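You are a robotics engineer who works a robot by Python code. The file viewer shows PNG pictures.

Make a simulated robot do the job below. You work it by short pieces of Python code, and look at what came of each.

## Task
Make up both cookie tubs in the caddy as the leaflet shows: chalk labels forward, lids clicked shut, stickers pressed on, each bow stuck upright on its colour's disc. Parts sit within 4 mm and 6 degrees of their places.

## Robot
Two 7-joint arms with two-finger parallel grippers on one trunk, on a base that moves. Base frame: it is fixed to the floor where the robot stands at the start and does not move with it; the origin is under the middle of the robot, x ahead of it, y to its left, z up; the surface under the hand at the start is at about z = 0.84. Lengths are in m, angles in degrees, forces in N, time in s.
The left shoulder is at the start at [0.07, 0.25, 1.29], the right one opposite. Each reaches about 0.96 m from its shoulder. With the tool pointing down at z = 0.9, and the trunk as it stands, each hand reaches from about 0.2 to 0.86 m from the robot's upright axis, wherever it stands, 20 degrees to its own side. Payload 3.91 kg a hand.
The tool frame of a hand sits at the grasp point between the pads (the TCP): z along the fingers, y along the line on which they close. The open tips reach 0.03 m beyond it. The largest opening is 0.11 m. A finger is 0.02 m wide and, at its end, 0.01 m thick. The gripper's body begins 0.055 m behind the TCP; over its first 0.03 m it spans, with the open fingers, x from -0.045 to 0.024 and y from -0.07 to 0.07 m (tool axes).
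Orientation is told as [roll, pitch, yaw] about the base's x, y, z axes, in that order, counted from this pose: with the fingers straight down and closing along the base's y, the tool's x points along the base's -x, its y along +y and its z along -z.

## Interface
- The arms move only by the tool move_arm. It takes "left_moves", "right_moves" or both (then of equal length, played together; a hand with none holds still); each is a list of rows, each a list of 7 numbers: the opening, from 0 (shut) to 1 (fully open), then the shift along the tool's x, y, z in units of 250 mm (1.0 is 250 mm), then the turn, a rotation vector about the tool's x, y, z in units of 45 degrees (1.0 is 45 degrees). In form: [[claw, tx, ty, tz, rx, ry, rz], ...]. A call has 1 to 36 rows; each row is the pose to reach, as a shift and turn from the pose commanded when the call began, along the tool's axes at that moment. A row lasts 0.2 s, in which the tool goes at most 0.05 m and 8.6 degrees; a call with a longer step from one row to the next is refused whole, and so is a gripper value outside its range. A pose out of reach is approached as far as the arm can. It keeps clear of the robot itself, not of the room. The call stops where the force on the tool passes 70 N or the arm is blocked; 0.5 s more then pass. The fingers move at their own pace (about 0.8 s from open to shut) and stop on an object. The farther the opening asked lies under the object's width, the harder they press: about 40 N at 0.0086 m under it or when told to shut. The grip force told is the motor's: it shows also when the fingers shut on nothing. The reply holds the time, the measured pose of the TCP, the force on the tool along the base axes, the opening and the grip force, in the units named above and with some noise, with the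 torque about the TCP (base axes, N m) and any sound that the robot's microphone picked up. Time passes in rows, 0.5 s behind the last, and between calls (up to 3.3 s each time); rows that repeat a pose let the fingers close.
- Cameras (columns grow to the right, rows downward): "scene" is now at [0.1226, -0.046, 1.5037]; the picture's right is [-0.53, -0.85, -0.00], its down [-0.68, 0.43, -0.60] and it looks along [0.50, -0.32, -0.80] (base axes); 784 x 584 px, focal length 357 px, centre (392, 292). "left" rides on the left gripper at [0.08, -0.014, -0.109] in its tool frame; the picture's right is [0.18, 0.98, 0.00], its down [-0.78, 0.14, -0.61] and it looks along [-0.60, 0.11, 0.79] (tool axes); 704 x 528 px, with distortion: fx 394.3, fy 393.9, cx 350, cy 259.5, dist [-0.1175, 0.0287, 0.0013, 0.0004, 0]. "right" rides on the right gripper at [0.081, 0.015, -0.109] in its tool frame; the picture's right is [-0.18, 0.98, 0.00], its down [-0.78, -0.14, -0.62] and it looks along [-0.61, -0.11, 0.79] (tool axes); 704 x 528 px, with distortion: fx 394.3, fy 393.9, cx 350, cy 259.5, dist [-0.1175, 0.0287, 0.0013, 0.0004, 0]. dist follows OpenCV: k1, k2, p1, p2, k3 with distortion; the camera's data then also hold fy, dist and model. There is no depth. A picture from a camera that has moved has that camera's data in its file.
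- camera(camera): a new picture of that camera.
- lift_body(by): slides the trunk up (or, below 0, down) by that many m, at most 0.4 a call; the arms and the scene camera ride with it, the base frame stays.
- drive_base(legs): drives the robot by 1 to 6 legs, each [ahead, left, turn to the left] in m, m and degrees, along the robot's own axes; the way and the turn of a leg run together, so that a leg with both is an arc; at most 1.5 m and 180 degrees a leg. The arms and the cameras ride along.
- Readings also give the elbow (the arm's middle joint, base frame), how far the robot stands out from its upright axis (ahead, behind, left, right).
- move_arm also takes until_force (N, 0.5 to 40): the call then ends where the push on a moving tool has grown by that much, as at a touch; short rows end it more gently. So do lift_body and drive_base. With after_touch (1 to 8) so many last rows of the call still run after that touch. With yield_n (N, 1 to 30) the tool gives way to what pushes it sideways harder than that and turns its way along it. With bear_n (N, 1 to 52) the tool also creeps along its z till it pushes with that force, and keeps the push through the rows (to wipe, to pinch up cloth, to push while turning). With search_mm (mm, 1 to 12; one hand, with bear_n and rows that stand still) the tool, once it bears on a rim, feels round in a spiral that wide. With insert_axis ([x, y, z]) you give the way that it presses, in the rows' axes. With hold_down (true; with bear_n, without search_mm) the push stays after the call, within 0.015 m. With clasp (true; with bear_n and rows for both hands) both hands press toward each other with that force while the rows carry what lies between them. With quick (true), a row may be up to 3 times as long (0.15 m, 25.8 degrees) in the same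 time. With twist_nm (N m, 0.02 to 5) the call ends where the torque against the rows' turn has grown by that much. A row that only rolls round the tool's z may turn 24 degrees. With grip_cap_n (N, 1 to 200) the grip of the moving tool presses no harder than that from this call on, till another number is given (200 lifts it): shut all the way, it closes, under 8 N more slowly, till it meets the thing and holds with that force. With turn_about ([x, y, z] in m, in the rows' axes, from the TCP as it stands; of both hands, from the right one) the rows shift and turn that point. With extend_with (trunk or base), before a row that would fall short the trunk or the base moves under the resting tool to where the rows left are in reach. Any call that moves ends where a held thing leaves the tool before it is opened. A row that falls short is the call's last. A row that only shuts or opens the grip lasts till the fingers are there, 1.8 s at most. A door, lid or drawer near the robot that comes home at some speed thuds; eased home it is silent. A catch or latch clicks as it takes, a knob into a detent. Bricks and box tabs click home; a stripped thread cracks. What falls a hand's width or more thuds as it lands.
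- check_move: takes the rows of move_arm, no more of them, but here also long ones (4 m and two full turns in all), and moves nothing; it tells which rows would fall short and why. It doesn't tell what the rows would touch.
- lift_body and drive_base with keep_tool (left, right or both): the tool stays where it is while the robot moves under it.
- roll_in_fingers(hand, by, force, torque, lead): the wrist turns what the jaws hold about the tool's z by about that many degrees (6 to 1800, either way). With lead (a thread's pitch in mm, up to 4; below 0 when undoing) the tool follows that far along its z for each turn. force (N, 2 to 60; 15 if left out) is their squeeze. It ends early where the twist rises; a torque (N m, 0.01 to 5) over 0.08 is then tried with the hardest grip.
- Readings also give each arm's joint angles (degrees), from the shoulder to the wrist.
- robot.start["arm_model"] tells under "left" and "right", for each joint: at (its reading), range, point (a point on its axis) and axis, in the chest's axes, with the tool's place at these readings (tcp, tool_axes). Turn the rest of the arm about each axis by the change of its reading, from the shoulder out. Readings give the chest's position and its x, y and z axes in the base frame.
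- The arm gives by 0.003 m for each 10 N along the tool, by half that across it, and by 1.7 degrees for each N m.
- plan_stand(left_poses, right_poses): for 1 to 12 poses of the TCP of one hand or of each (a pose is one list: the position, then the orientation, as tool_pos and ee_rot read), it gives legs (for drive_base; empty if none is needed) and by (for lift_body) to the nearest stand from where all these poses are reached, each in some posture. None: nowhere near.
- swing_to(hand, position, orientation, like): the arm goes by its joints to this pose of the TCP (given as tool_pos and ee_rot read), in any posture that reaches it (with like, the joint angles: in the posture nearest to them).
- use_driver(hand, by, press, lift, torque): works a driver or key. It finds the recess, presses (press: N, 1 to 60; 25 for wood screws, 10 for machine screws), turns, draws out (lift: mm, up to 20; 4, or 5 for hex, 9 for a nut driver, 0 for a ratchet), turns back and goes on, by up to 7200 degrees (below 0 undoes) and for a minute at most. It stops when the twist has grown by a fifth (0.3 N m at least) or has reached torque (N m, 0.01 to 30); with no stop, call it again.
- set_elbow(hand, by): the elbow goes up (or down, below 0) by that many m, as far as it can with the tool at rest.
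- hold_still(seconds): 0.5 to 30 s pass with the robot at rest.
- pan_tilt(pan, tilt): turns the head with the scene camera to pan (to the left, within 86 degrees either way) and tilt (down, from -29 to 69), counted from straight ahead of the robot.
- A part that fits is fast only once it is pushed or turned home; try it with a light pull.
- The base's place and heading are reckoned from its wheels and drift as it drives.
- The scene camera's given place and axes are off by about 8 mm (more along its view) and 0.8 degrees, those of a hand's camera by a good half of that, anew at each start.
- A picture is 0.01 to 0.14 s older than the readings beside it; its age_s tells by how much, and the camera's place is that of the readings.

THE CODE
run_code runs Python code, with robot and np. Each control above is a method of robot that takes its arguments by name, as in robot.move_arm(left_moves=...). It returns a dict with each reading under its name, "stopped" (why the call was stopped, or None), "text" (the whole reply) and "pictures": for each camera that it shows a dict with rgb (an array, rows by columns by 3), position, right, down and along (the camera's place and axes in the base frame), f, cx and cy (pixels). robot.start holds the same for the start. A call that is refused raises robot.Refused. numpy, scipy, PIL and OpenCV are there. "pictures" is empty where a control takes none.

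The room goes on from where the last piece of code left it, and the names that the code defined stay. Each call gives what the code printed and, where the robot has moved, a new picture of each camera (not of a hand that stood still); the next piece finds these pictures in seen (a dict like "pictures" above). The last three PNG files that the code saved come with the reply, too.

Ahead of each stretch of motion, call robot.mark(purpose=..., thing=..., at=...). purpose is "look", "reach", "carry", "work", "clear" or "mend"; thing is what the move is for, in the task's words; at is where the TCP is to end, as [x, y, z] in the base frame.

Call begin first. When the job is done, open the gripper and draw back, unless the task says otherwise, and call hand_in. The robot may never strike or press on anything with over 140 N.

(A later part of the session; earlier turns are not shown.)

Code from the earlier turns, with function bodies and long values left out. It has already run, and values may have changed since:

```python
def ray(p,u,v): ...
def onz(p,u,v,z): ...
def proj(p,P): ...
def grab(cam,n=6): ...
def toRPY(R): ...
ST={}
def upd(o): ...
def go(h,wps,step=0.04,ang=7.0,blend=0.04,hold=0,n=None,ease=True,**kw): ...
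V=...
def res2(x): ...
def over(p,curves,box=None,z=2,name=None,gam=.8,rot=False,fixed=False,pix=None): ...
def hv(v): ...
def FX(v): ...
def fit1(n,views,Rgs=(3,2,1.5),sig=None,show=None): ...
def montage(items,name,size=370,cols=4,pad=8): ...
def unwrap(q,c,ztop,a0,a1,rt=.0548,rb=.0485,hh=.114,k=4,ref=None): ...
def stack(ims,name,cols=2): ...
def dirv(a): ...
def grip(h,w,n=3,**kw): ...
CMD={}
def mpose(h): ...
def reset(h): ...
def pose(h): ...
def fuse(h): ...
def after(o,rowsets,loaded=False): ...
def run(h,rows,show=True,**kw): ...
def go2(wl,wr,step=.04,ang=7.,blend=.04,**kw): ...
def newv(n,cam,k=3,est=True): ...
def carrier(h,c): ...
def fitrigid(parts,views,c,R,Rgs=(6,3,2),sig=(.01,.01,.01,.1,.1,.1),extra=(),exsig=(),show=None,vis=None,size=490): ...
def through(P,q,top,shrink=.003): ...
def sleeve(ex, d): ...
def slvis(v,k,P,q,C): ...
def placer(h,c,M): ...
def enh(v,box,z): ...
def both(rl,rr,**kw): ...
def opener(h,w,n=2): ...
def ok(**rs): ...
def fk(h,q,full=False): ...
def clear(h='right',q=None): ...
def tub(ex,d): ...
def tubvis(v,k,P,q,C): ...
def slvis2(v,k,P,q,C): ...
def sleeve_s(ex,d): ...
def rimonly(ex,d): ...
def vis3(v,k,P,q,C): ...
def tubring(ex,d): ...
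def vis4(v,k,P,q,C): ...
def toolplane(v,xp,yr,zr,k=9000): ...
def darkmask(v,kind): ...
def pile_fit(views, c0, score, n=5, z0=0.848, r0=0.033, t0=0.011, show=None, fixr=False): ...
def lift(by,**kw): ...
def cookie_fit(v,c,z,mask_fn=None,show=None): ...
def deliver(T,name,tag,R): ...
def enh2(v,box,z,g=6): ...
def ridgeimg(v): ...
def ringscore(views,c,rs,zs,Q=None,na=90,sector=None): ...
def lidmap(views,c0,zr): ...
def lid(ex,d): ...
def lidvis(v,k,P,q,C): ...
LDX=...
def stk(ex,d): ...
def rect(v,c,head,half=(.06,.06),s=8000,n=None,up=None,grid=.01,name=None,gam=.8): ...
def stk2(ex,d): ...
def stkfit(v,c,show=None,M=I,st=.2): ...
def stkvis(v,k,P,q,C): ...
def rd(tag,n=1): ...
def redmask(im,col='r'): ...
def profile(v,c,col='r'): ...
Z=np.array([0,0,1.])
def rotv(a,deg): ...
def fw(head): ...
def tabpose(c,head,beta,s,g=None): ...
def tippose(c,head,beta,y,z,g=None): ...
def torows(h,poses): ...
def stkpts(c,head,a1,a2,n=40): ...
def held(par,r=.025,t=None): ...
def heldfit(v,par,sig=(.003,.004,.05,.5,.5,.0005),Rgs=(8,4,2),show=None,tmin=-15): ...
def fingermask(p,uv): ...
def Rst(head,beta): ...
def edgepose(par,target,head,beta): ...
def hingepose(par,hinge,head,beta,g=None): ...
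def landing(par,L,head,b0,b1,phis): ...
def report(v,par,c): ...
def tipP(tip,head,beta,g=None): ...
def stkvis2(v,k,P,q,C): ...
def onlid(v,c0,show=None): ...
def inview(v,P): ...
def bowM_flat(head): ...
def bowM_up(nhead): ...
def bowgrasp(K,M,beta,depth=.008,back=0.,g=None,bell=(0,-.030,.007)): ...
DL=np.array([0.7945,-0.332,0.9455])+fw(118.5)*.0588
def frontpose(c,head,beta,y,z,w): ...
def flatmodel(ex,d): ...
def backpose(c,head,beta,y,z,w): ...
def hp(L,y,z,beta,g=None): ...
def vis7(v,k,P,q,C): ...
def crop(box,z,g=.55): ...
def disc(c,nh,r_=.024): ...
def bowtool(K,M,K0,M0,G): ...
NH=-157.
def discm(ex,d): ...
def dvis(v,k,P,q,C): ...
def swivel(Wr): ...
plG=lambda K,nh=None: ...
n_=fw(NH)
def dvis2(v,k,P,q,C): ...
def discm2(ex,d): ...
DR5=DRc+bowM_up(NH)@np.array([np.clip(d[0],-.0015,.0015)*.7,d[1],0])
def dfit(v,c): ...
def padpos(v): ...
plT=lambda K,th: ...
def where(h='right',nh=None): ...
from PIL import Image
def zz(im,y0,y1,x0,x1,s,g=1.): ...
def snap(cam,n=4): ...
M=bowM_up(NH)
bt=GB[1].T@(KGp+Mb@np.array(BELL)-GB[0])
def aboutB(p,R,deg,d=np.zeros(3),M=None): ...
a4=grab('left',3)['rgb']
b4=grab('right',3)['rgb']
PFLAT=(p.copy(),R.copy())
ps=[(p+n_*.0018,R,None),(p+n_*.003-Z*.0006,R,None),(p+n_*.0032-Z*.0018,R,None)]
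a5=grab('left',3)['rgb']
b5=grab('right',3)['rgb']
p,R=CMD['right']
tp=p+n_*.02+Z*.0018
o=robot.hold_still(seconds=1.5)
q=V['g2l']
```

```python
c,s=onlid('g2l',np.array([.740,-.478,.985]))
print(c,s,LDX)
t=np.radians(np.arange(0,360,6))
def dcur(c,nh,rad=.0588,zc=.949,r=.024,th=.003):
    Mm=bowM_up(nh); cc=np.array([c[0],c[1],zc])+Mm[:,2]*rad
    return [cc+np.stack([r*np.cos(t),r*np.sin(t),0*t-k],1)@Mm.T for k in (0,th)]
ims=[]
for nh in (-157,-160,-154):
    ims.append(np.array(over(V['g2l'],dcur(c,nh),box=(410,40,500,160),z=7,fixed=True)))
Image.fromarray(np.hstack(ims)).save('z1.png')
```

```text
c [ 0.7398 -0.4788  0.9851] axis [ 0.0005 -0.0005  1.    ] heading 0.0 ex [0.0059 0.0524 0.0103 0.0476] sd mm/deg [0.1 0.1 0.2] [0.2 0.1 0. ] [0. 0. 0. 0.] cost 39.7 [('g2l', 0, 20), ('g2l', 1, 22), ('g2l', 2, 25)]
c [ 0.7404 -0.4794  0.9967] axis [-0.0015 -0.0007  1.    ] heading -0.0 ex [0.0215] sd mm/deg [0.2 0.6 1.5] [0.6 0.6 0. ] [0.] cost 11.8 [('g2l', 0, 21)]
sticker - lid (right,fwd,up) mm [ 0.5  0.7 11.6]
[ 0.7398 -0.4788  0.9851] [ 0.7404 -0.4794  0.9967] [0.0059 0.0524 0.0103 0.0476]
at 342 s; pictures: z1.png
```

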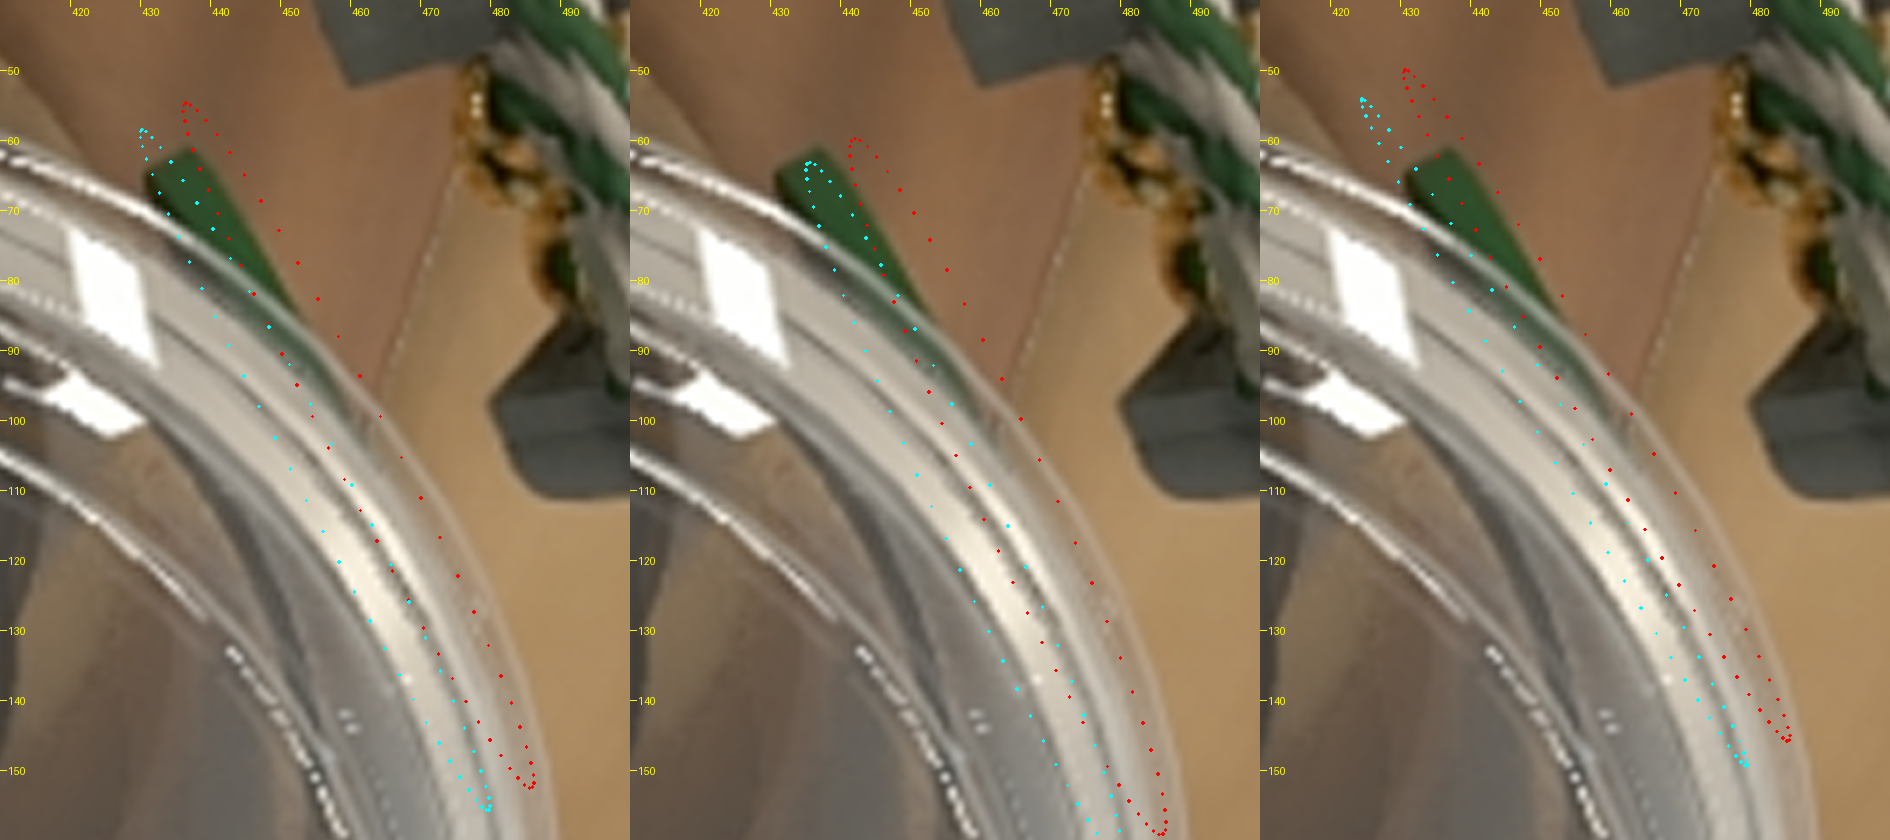

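```python
ks=list(V.keys()); print(ks[-30:])
for k in ks[-22:]:
    v=V[k]; print(k,v['cam'],np.round(v['position'],4),np.round(v.get('tp',[0,0,0]),4), toRPY(v['tR']).round(1) if 'tR' in v else '')
```

```text
['U2l', 'U3l', 'U4l', 'U4s', 'U5l', 'U6l', 'U7l', 'U8l', 'V0r', 'V1r', 'V2r', 'V3r', 'V3l', 'V3s', 'V4r', 'V4l', 'V5r', 'V5l', 'V5s', 'V6r', 'V6l', 'V7r', 'V7l', 'V8r', 'V8l', 'V9r', 'V9l', 'g1', 'g2', 'g2l']
V0r right [ 0.3131 -0.3126  1.0699] [ 0.3106 -0.3276  0.9343] [ -0.1  35.  -23.4]
V1r right [ 0.2912 -0.3064  1.0373] [ 0.2886 -0.3211  0.9017] [  0.   35.1 -23.4]
V2r right [ 0.2911 -0.3068  1.0373] [ 0.289  -0.3211  0.9016] [  0.1  35.  -23.4]
V3r right [ 0.2903 -0.3069  1.0498] [ 0.2888 -0.3211  0.9136] [  0.2  35.  -23.3]
V3l left [ 0.7264 -0.5583  1.1268] [ 0.7398 -0.4777  1.015 ] [ 0.   0.  70.4]
V3s scene [ 0.2598 -0.1949  1.5804] [0 0 0] 
V4r right [ 0.4982 -0.5646  0.9749] [ 0.6287 -0.525   0.9783] [ -0.  -54.9  23.1]
V4l left [ 0.7267 -0.5583  1.1268] [ 0.7398 -0.4777  1.015 ] [ 0.   0.  70.4]
V5r right [ 0.5261 -0.5542  0.9265] [ 0.6566 -0.5145  0.9299] [ -0.  -54.9  23.1]
V5l left [ 0.7267 -0.5583  1.1268] [ 0.7398 -0.4777  1.015 ] [ 0.   0.  70.4]
V5s scene [ 0.2602 -0.1956  1.58  ] [0 0 0] 
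V6r right [ 0.5353 -0.5523  0.9278] [ 0.6663 -0.5116  0.9299] [ -0.1 -54.9  23.2]
V6l left [ 0.7261 -0.5591  1.1277] [ 0.7396 -0.4778  1.0166] [ 0.  -0.1 70.4]
V7r right [ 0.5357 -0.5519  0.9281] [ 0.6695 -0.5102  0.9299] [ -0.1 -54.9  23.2]
V7l left [ 0.726  -0.5594  1.1261] [ 0.7391 -0.478   1.0144] [-0.1 -0.2 70.5]
V8r right [ 0.5354 -0.553   0.9243] [ 0.666  -0.5115  0.9288] [ -0.2 -54.8  23.2]
V8l left [ 0.726  -0.5595  1.1261] [ 0.7391 -0.478   1.0144] [-0.1 -0.2 70.5]
V9r right [ 0.5358 -0.5507  0.9354] [ 0.669  -0.5109  0.9309] [ -0.  -51.4  23. ]
V9l left [ 0.7262 -0.5594  1.1261] [ 0.7391 -0.478   1.0144] [-0.1 -0.2 70.5]
g1 right [ 0.5365 -0.551   0.9348] [ 0.6669 -0.5113  0.9301] [  0.  -51.5  23. ]
g2 right [ 0.5208 -0.5575  0.9563] [ 0.6495 -0.5187  0.9328] [ -0.  -43.5  23. ]
g2l left [ 0.7259 -0.5595  1.1261] [ 0.7391 -0.478   1.0144] [-0.1 -0.2 70.5]
at 342 s; pictures: none, as the robot has not moved
```

```python
c4,M4,e4=fitrigid(discm,['V4r'],DR5,bowM_up(NH),extra=[.024],exsig=[.004],sig=(.01,.01,.01,.1,.1,.1),Rgs=(8,4,2),vis=dvis)
t=np.radians(np.arange(0,360,4))
def circ3(c,Mm,r): return np.array(c)+np.stack([r*np.cos(t),r*np.sin(t),0*t],1)@Mm.T
ims=[]
for v,box in (('V4r',(290,90,430,250)),('V5r',(290,180,430,340)),('g2',(290,180,430,340))):
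    ims.append(np.array(over(V[v],[circ3(DR5,bowM_up(NH),.024),circ3(c4,M4,e4[0])],box=box,z=4.5,gam=.55)))
Image.fromarray(np.hstack(ims)).save('z1.png')
```

```text
c [ 0.6886 -0.5016  0.9487] axis [-0.9235 -0.3836 -0.0014] heading -67.4 ex [0.024] sd mm/deg [9.  3.1 1.6] [5.7 5.5 4.8] [1.2] cost 1.1 [('V4r', 0, 25)]
at 342 s; pictures: z1.png
```

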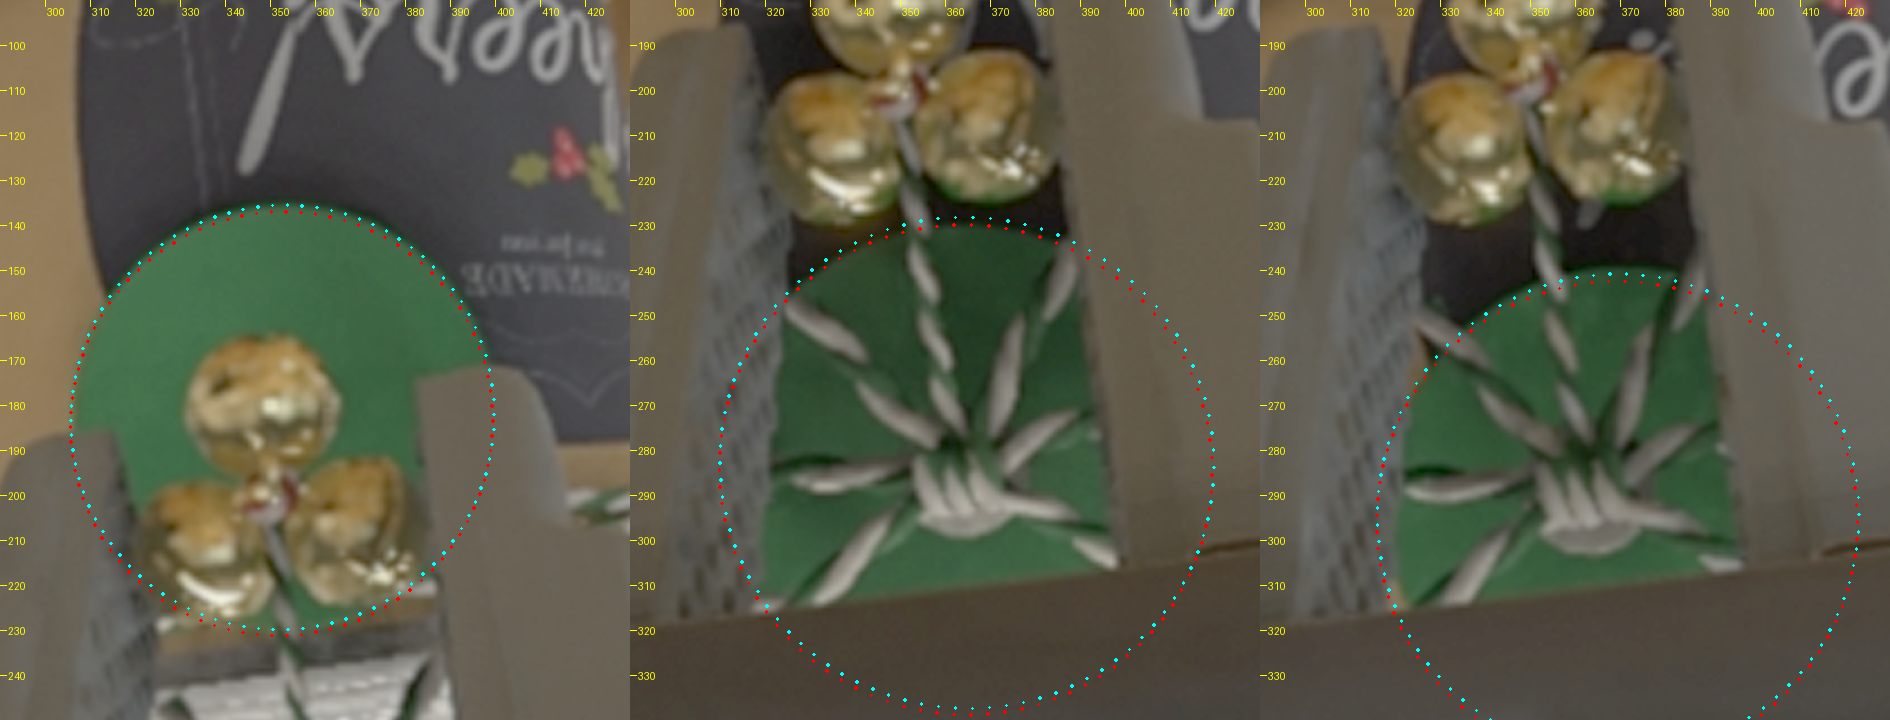

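```python
q=FX('g2l'); q0=V['g2l']; print(q['position']-q0['position'])
C0=np.array([.7398,-.4788,0])
for nm,uv,z in (('disc front end',(437.5,61),.949),('disc back end',(430.5,65.3),.949),('pad c',(498.6,82.9),.950),('pad +end',(400+655/7,492/7),.950),('pad -end',(400+722/7,668/7),.950),('loop +',(400+598/7,208/7),.957),('loop -',(400+868/7,935/7),.957)):
    for qq in (q,):
        P=onz(qq,*uv,z); print(nm,P,(((P-C0)@M)*1000).round(1))
print(((DR5-C0)@M*1000).round(1))
```

```text
[ 0.0029 -0.0036  0.0032]
disc front end [ 0.6977 -0.5242  0.949 ] [ 25.4 949.   56.5]
disc back end [ 0.7008 -0.5229  0.949 ] [ 25.3 949.   53.1]
pad c [ 0.6713 -0.5118  0.95  ] [  3.6 950.   75.9]
pad +end [ 0.6737 -0.5175  0.95  ] [  9.8 950.   75.9]
pad -end [ 0.669  -0.5059  0.95  ] [ -2.7 950.   75.7]
loop + [ 0.6796 -0.5355  0.957 ] [ 28.6 957.   77.6]
loop - [ 0.6608 -0.4895  0.957 ] [-21.1 957.   76.9]
[  1.2 949.4  55.9]
at 342 s; pictures: none, as the robot has not moved
```

```python
print(DL)
MLd=bowM_up(118.5); DLz=np.array([DL[0],DL[1],.949])
ims=[]
for v in ('V4r','V5r'):
    uv=proj(FX(v),DLz[None])[0]; box=(uv[0]-60,uv[1]-70,uv[0]+50,uv[1]+70)
    ims.append(np.array(over(V[v],[circ3(DLz,MLd,.024),circ3(DLz-MLd[:,2]*.0033,MLd,.024)],box=box,z=7,gam=.55)))
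h=min(i.shape[0] for i in ims); Image.fromarray(np.hstack([i[:h] for i in ims])).save('z1.png')
cc=np.array([.7398,-.4788,.949])+M@[.0014,0,.0565]
over(V['g2l'],[circ3(cc,M,.024),circ3(cc-n_*.0033,M,.024)],box=(415,45,495,135),z=12,name='z2.png')
```

```text
[ 0.7664 -0.2803  0.9455]
at 342 s; pictures: z1.png, z2.png
```

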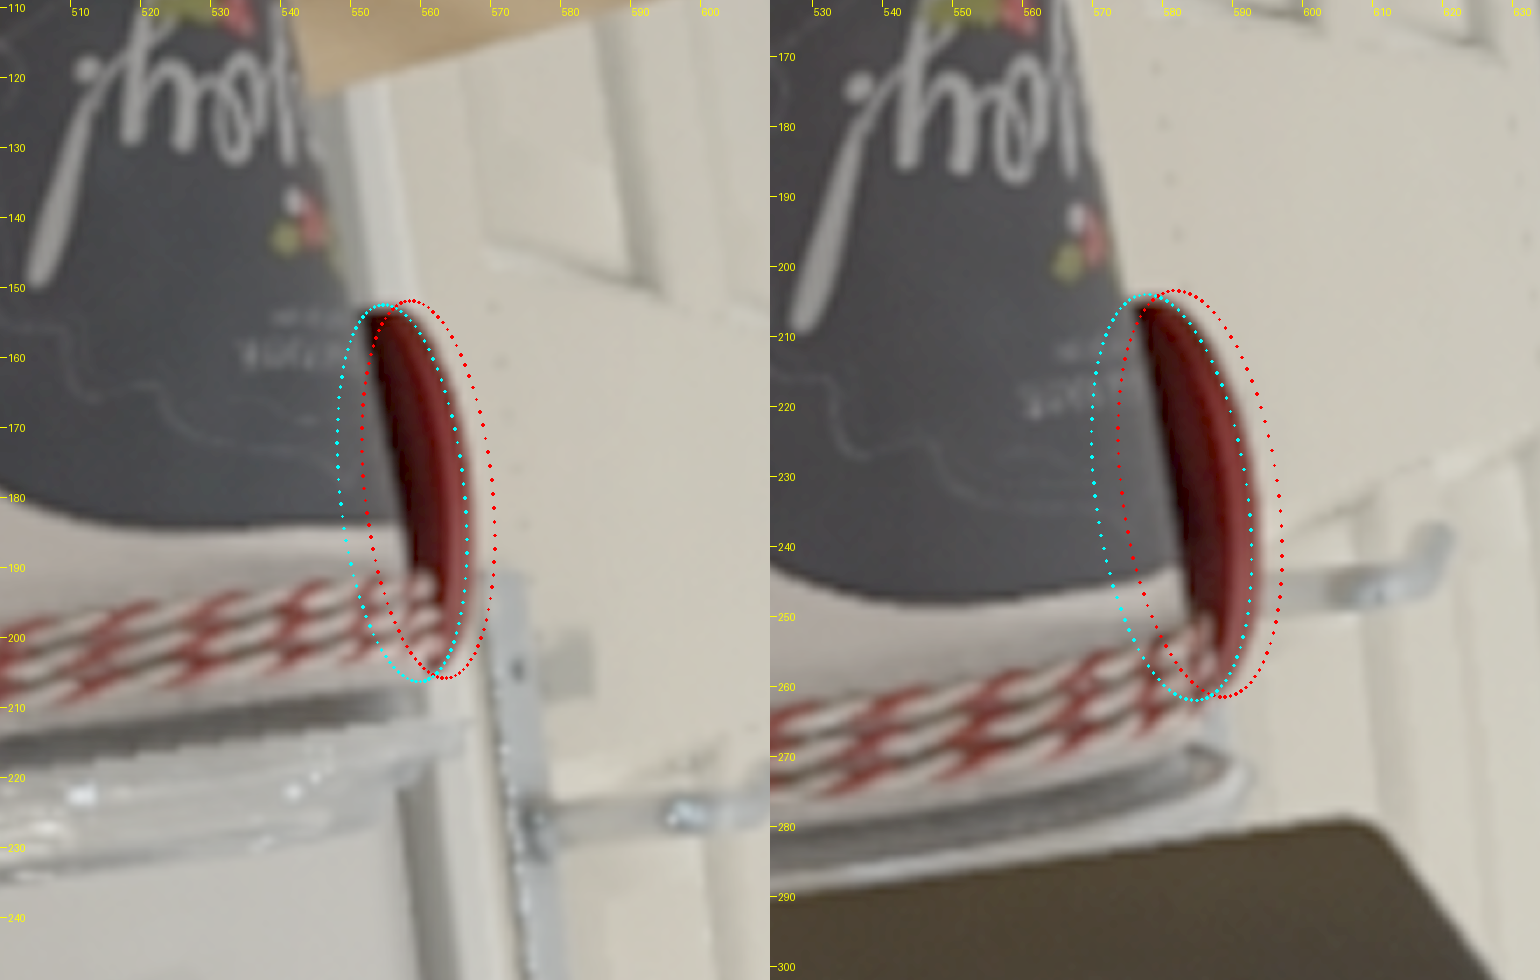

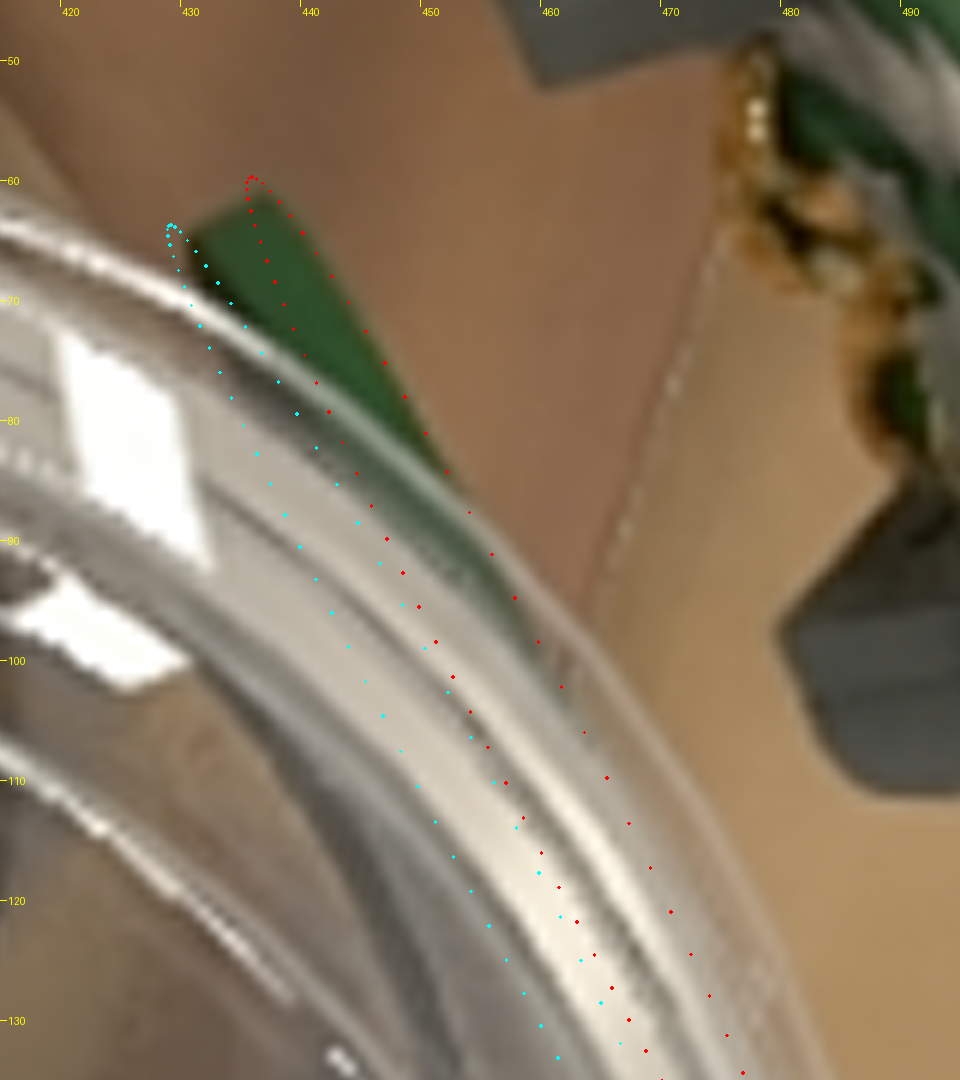

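```python
def discm3(ex,d):
    t=np.radians(np.arange(0,360,1.5)+d); return [(np.stack([ex[0]*np.cos(t),ex[0]*np.sin(t),0*t],1),'edge')]
def dvis3(v,k,P,q,C):
    uv=proj(q,P); return (uv[:,1]<256)&(uv[:,0]>333)&(uv[:,0]<380)&(np.abs(uv[:,0]-355)>4)
dc,_,e=fitrigid(discm3,['g2'],DR5,M,extra=[.0236],exsig=[.0005],sig=(.001,.001,.004,1e-3,1e-3,1e-3),Rgs=(5,3,2),vis=dvis3)
q=FX('g2')
def onpl(q,uv,P0,n):
    r_=ray(q,*uv); o=np.array(q['position']); return o+r_*((P0-o)@n)/(r_@n)
P=onpl(q,(362.3,297),dc+n_*.0205,n_); print('pad guess',((P-dc)@M*1000).round(1))
tt=np.radians(np.arange(0,360,10))
padc=lambda P:P+np.stack([.0058*np.cos(tt),.0058*np.sin(tt),0*tt],1)@M.T
print('padpos model',((padpos('g2')-dc)@M*1000).round(1))
over(V['g2'],[circ3(dc,M,e[0]),padc(dc+n_*.0205),padc(dc+n_*.0205+M[:,0]*.0025)],box=(310,225,410,320),z=11,gam=.55,name='z1.png')
# bells and knot in the left view
ql=FX('g2l'); C0=np.array([.7398,-.4788,0])
for nm,uv,z in (('bell+ back',(400+527/7,400/7),.9195),('bell- back',(400+597/7,535/7),.9195),('bell- front',(400+775/7,500/7),.9195),('pad c',(498.6,82.9),.950),('knot front',(400+797/7,580/7),.949)):
    P=onz(ql,*uv,z); print(nm,(((P-C0)@M)*1000).round(1))
```

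```text
c [ 0.6885 -0.501   0.9478] axis [-0.9205 -0.3907 -0.    ] heading -67.0 ex [0.0236] sd mm/deg [1.  0.4 0.5] [0.1 0.1 0.1] [0.5] cost 1.2 [('g2', 0, 32)]
pad guess [ 1.9  3.2 20.5]
padpos model [ 1.  -1.7 15.1]
bell+ back [  9.6 919.5  75.8]
bell- back [ -1.7 919.5  76.7]
bell- front [ -6.  919.5  89. ]
pad c [  3.6 950.   75.9]
knot front [ -0.2 949.   82.1]
at 342 s; pictures: z1.png
```

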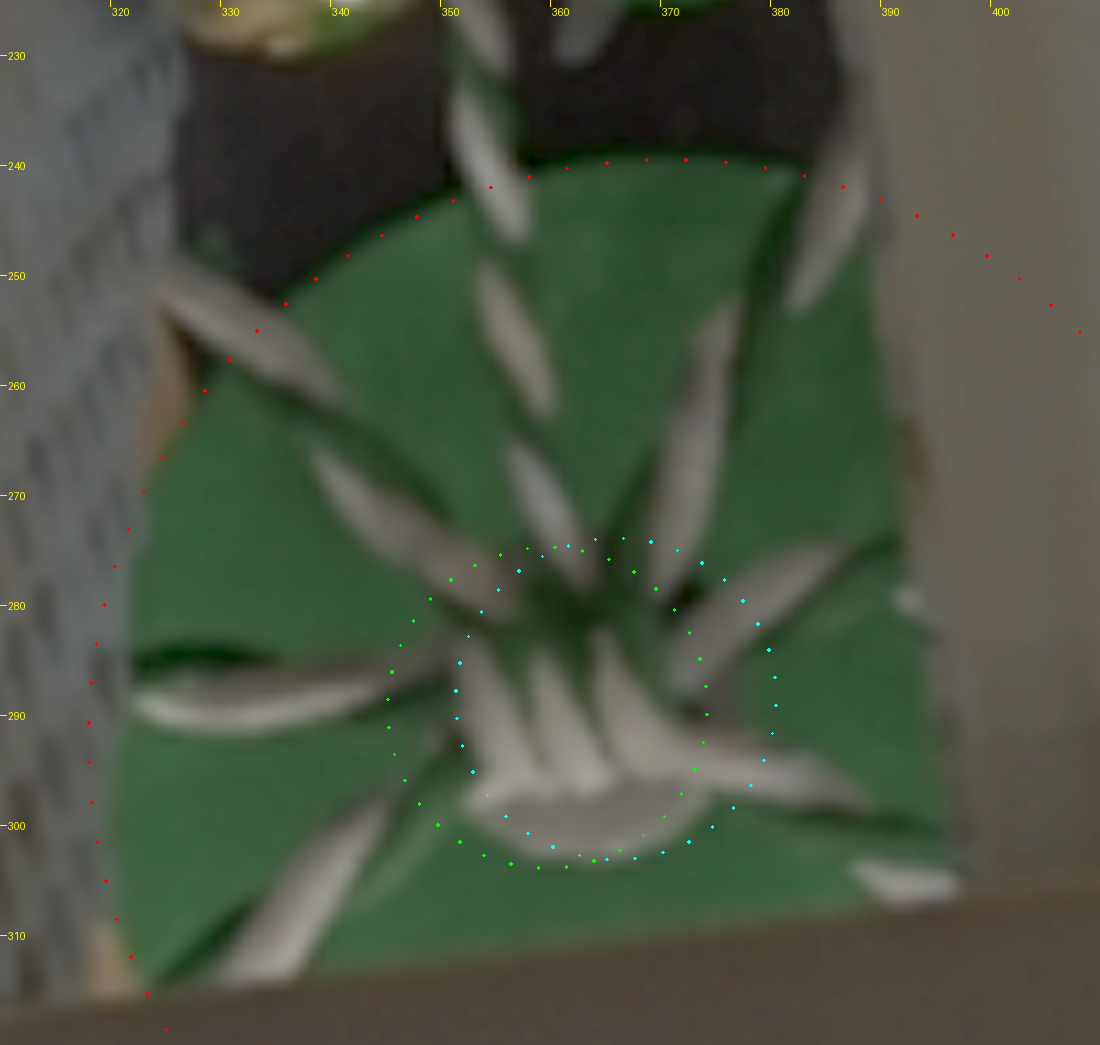

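```python
pF,RF=PFLAT
tp=pF-M[:,0]*.001-n_*.0004-Z*.0003
p,R=CMD['right']
ps=[(tp+n_*d,RF,None) for d in (.019,.013,.008,.005,.003,.0015,0)]
robot.mark(purpose='work',thing='green bow',at=list(tp))
o=run('right',torows('right',ps))
o=robot.hold_still(seconds=3); upd(o); where(); print(o['right_force'],o['right_torque'],o['right_tool_pos'],o['left_force'],o['text'][-300:])
a6=grab('left',4)['rgb']; b6=grab('right',4)['rgb']
Image.fromarray(np.hstack([zz(a4,30,130,410,510,7,1.3),zz(a6,30,130,410,510,7,1.3)])).save('z1.png')
Image.fromarray(np.hstack([zz(b4,150,330,290,420,5,3),zz(b6,150,330,290,420,5,3)])).save('z2.png')
```

```text
t 343.0 stopped: None
right [0.6673, -0.5094, 0.9322] [-0.1, -43.5, 23.1] F [-6.3, -3.7, 2.5] T [0.01, -0.01, -0.04] open 0.0247 grip 37.8 q [34.1, 41.6, -57.4, 97.0, 47.3, -41.6, 4.2] elb [0.204, -0.7035, 1.1178]
  > right joints allow a turn about the tool's z of: [220.0, -300.0]
  > stops so far: 1
  est [ 0.671  -0.5083  0.9324] [  0.  -43.5  23. ]
F (lat,up,out) [0.2 1.9 4.9] T lat 0.021  if at pad 0.138  if at tips 0.013
[-4.4, -2.1, 1.9] [0.03, -0.01, -0.01] [0.668, -0.51, 0.9323] [3.7, 1.1, 11.0] travel left (down, up): [-0.802, 0.138]
robot x, y, heading: [0.1392, -0.1442, -19.1]
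stands out: [0.737, 0.29, 0.315, 0.591]
chest position: [0.1387, -0.148, 1.3663]
chest axes: [[0.943, -0.3326, -0.0028], [0.3326, 0.943, 0.0015], [0.0021, -0.0023, 1.0]]
head pan, tilt: [-3.1, 54.0]
stops so far: 1
at 346 s; pictures: scene, right, z1.png, z2.png
```

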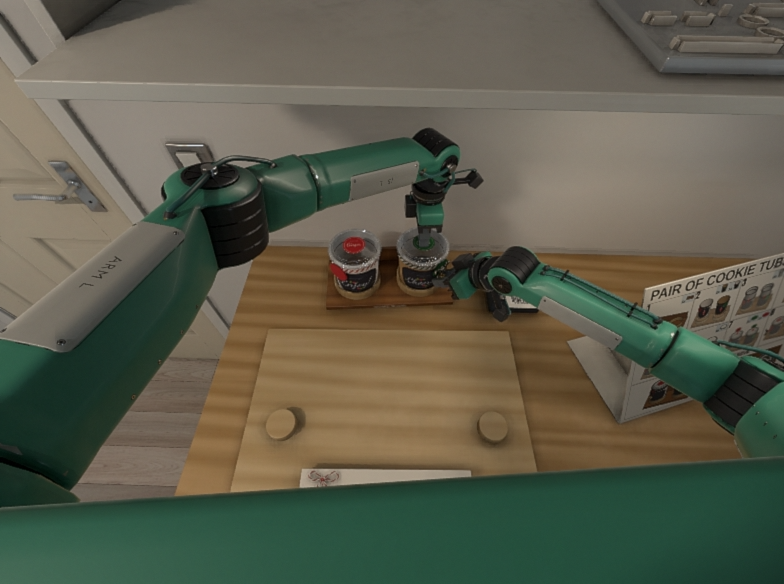

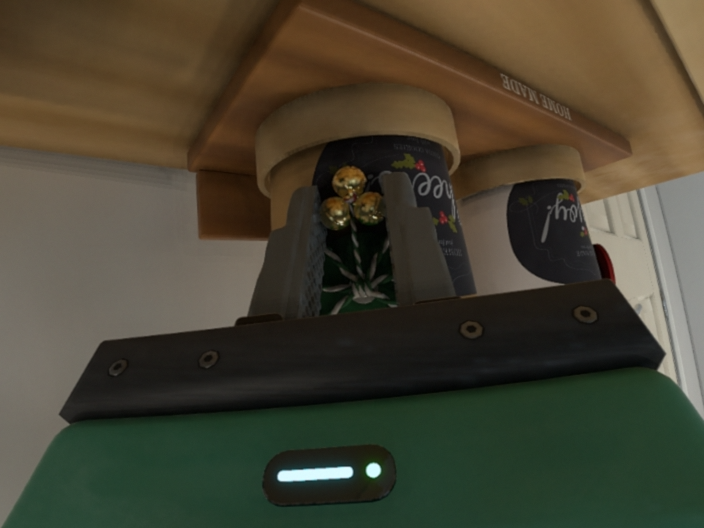

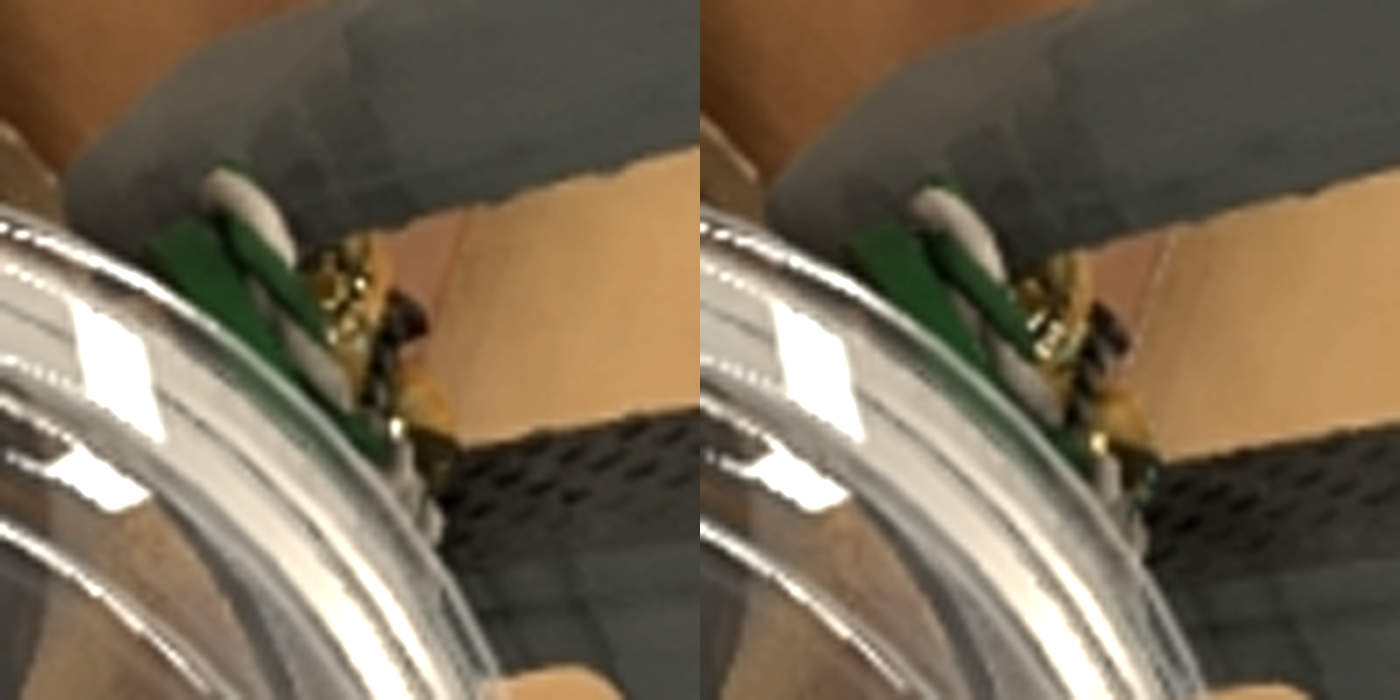

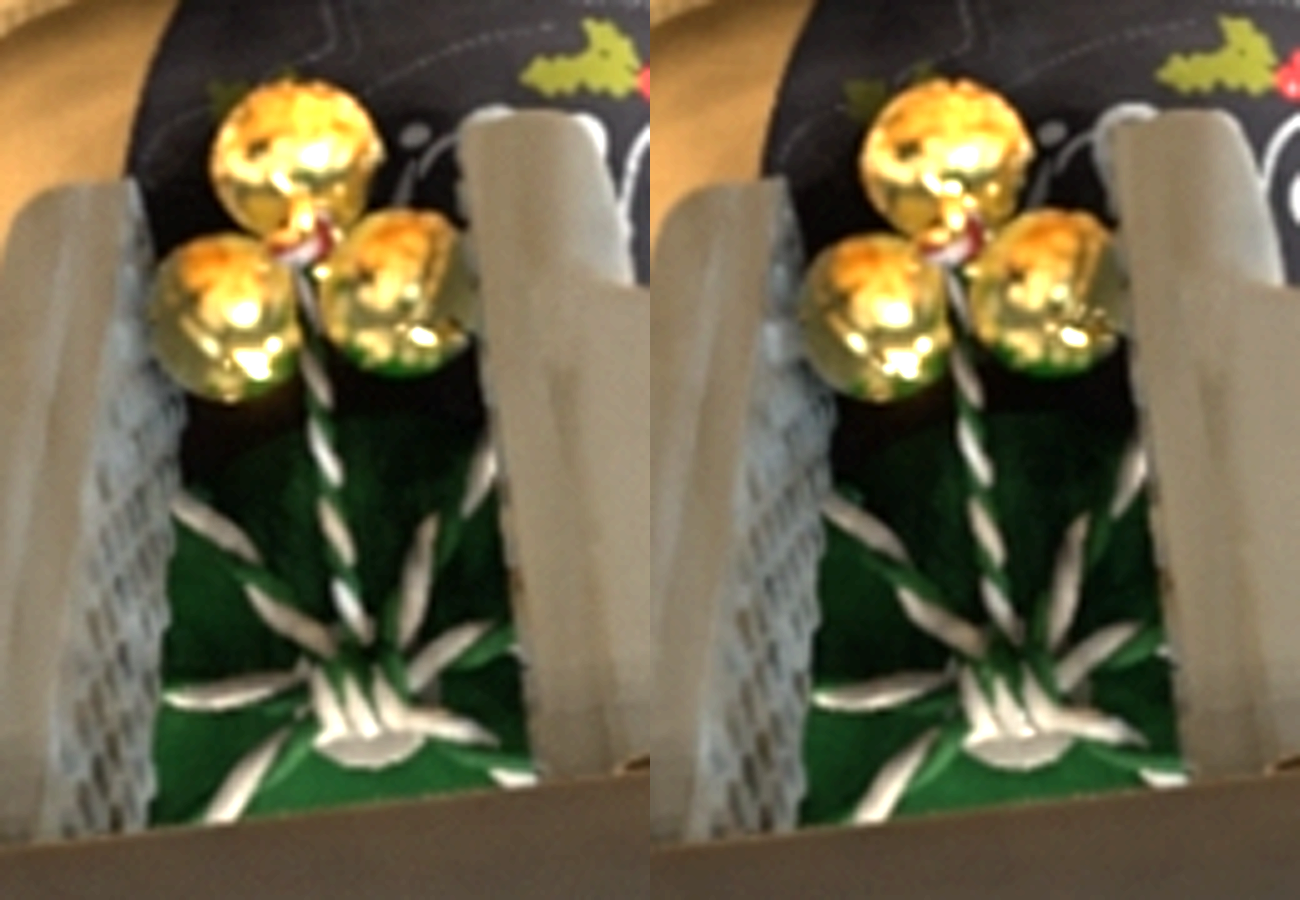

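```python
def where2(h='right',Mm=None,R=None):
    Mm=M if Mm is None else Mm; R=CMD[h][1] if R is None else R
    F=np.array(ST[h+'_force'])@Mm; T=np.array(ST[h+'_torque'])@Mm
    B=(R@bt)@Mm; pad=B+[0,.0307,-.0075]; tip=(R@[-.01,0,.03])@Mm
    tp_,tt_=pad[1]*F[2]-pad[2]*F[1],tip[1]*F[2]-tip[2]*F[1]
    print('F (lat,up,out)',F.round(1),'T',T.round(3),'if pad',round(tp_,3),'if tips',round(tt_,3),'pad force',round((T[0]-tt_)/(pad[1]-tip[1]),1))
where2()
p,R=CMD['right']
ps=[aboutB(p,R,1.5,Z*.0005),aboutB(p,R,4,Z*.0011),aboutB(p,R,5.5,Z*.0015)]
robot.mark(purpose='work',thing='green bow',at=list(ps[-1][0]))
o=run('right',torows('right',ps))
o=robot.hold_still(seconds=3); upd(o); where2(); print(o['right_force'],o['right_torque'],o['right_tool_pos'],o['left_force'])
a7=grab('left',4)['rgb']; b7=grab('right',4)['rgb']
Image.fromarray(np.hstack([zz(a6,30,130,410,510,7,1.3),zz(a7,30,130,410,510,7,1.3)])).save('z1.png')
```

```text
F (lat,up,out) [0.2 1.9 4.9] T [ 0.021 -0.01  -0.024] if pad 0.121 if tips -0.019 pad force 1.3
t 346.9 stopped: None
right [0.6694, -0.5084, 0.9336] [0.0, -38.4, 22.9] F [-4.7, -1.3, -0.6] T [0.04, -0.14, 0.03] open 0.0248 grip 37.6 q [36.6, 40.7, -58.4, 96.7, 48.4, -48.0, 4.9] elb [0.224, -0.7037, 1.1194]
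  > right joints allow a turn about the tool's z of: [220.0, -280.0]
  > stops so far: 1
  est [ 0.6723 -0.5077  0.9352] [  0. -38.  23.]
F (lat,up,out) [-1.4 -0.9  5.2] T [ 0.08   0.01  -0.009] if pad 0.059 if tips -0.114 pad force 6.0
[-5.3, -0.7, -0.9] [0.04, -0.07, 0.01] [0.6696, -0.5082, 0.9336] [3.6, 1.5, 11.4]
at 350 s; pictures: scene, right, z1.png
```

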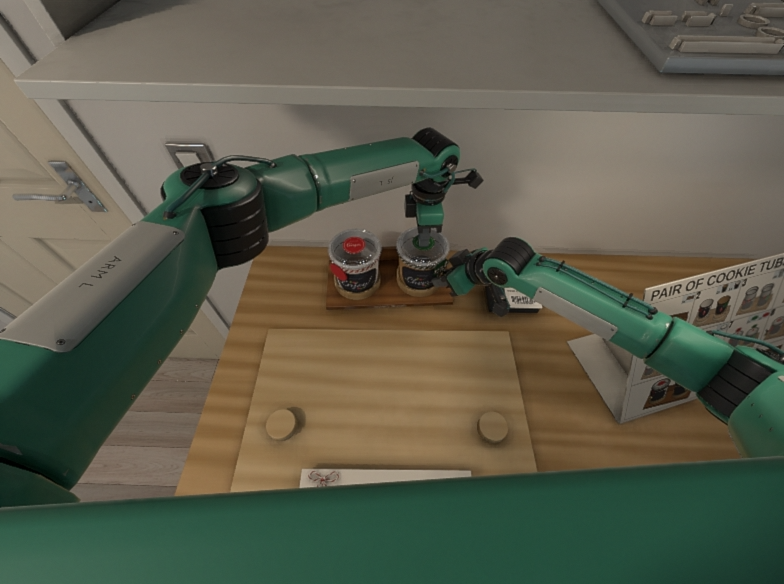

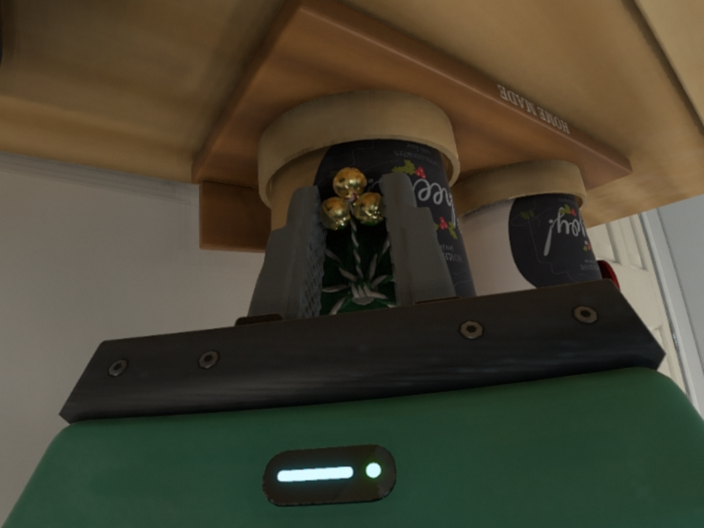

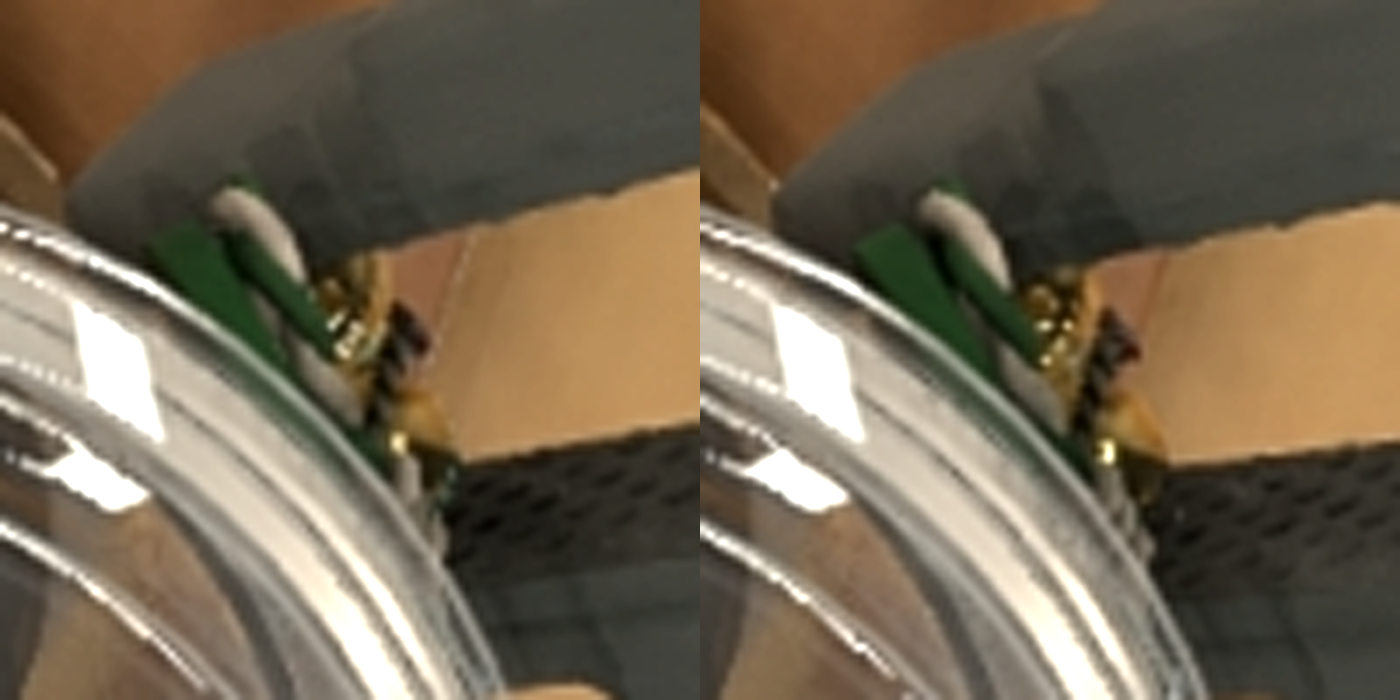

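```python
p,R=CMD['right']
ps=[aboutB(p,R,1.3,Z*.0003-n_*.0008+M[:,0]*.0002),aboutB(p,R,2.6,Z*.0006-n_*.0017+M[:,0]*.0004)]
robot.mark(purpose='work',thing='green bow',at=list(ps[-1][0]))
o=run('right',torows('right',ps))
o=robot.hold_still(seconds=2); upd(o); where2(); print(o['right_force'],o['right_torque'],o['right_tool_pos'],o['left_force'])
a8=grab('left',4)['rgb']; b8=grab('right',4)['rgb']
Image.fromarray(np.hstack([zz(a7,30,130,410,510,7,1.3),zz(a8,30,130,410,510,7,1.3)])).save('z1.png')
Image.fromarray(np.hstack([zz(b7,150,330,290,420,5,3),zz(b8,150,330,290,420,5,3)])).save('z2.png')
```

```text
t 350.7 stopped: None
right [0.6701, -0.5074, 0.9359] [0.1, -35.6, 22.9] F [-9.4, -1.9, -1.2] T [0.07, -0.21, 0.04] open 0.0248 grip 37.1 q [38.2, 39.9, -59.2, 96.0, 49.5, -51.4, 4.7] elb [0.2331, -0.7016, 1.1241]
  > right joints allow a turn about the tool's z of: [220.0, -270.0]
  > stops so far: 1
  est [ 0.6747 -0.5072  0.9364] [  0.  -35.4  23. ]
F (lat,up,out) [-1.7  0.1 10.9] T [0.172 0.05  0.03 ] if pad 0.159 if tips -0.201 pad force 11.3
[-10.7, -2.7, 0.1] [0.04, -0.17, 0.05] [0.6702, -0.5074, 0.9359] [5.4, 1.6, 10.9]
at 353 s; pictures: scene, z1.png, z2.png
```

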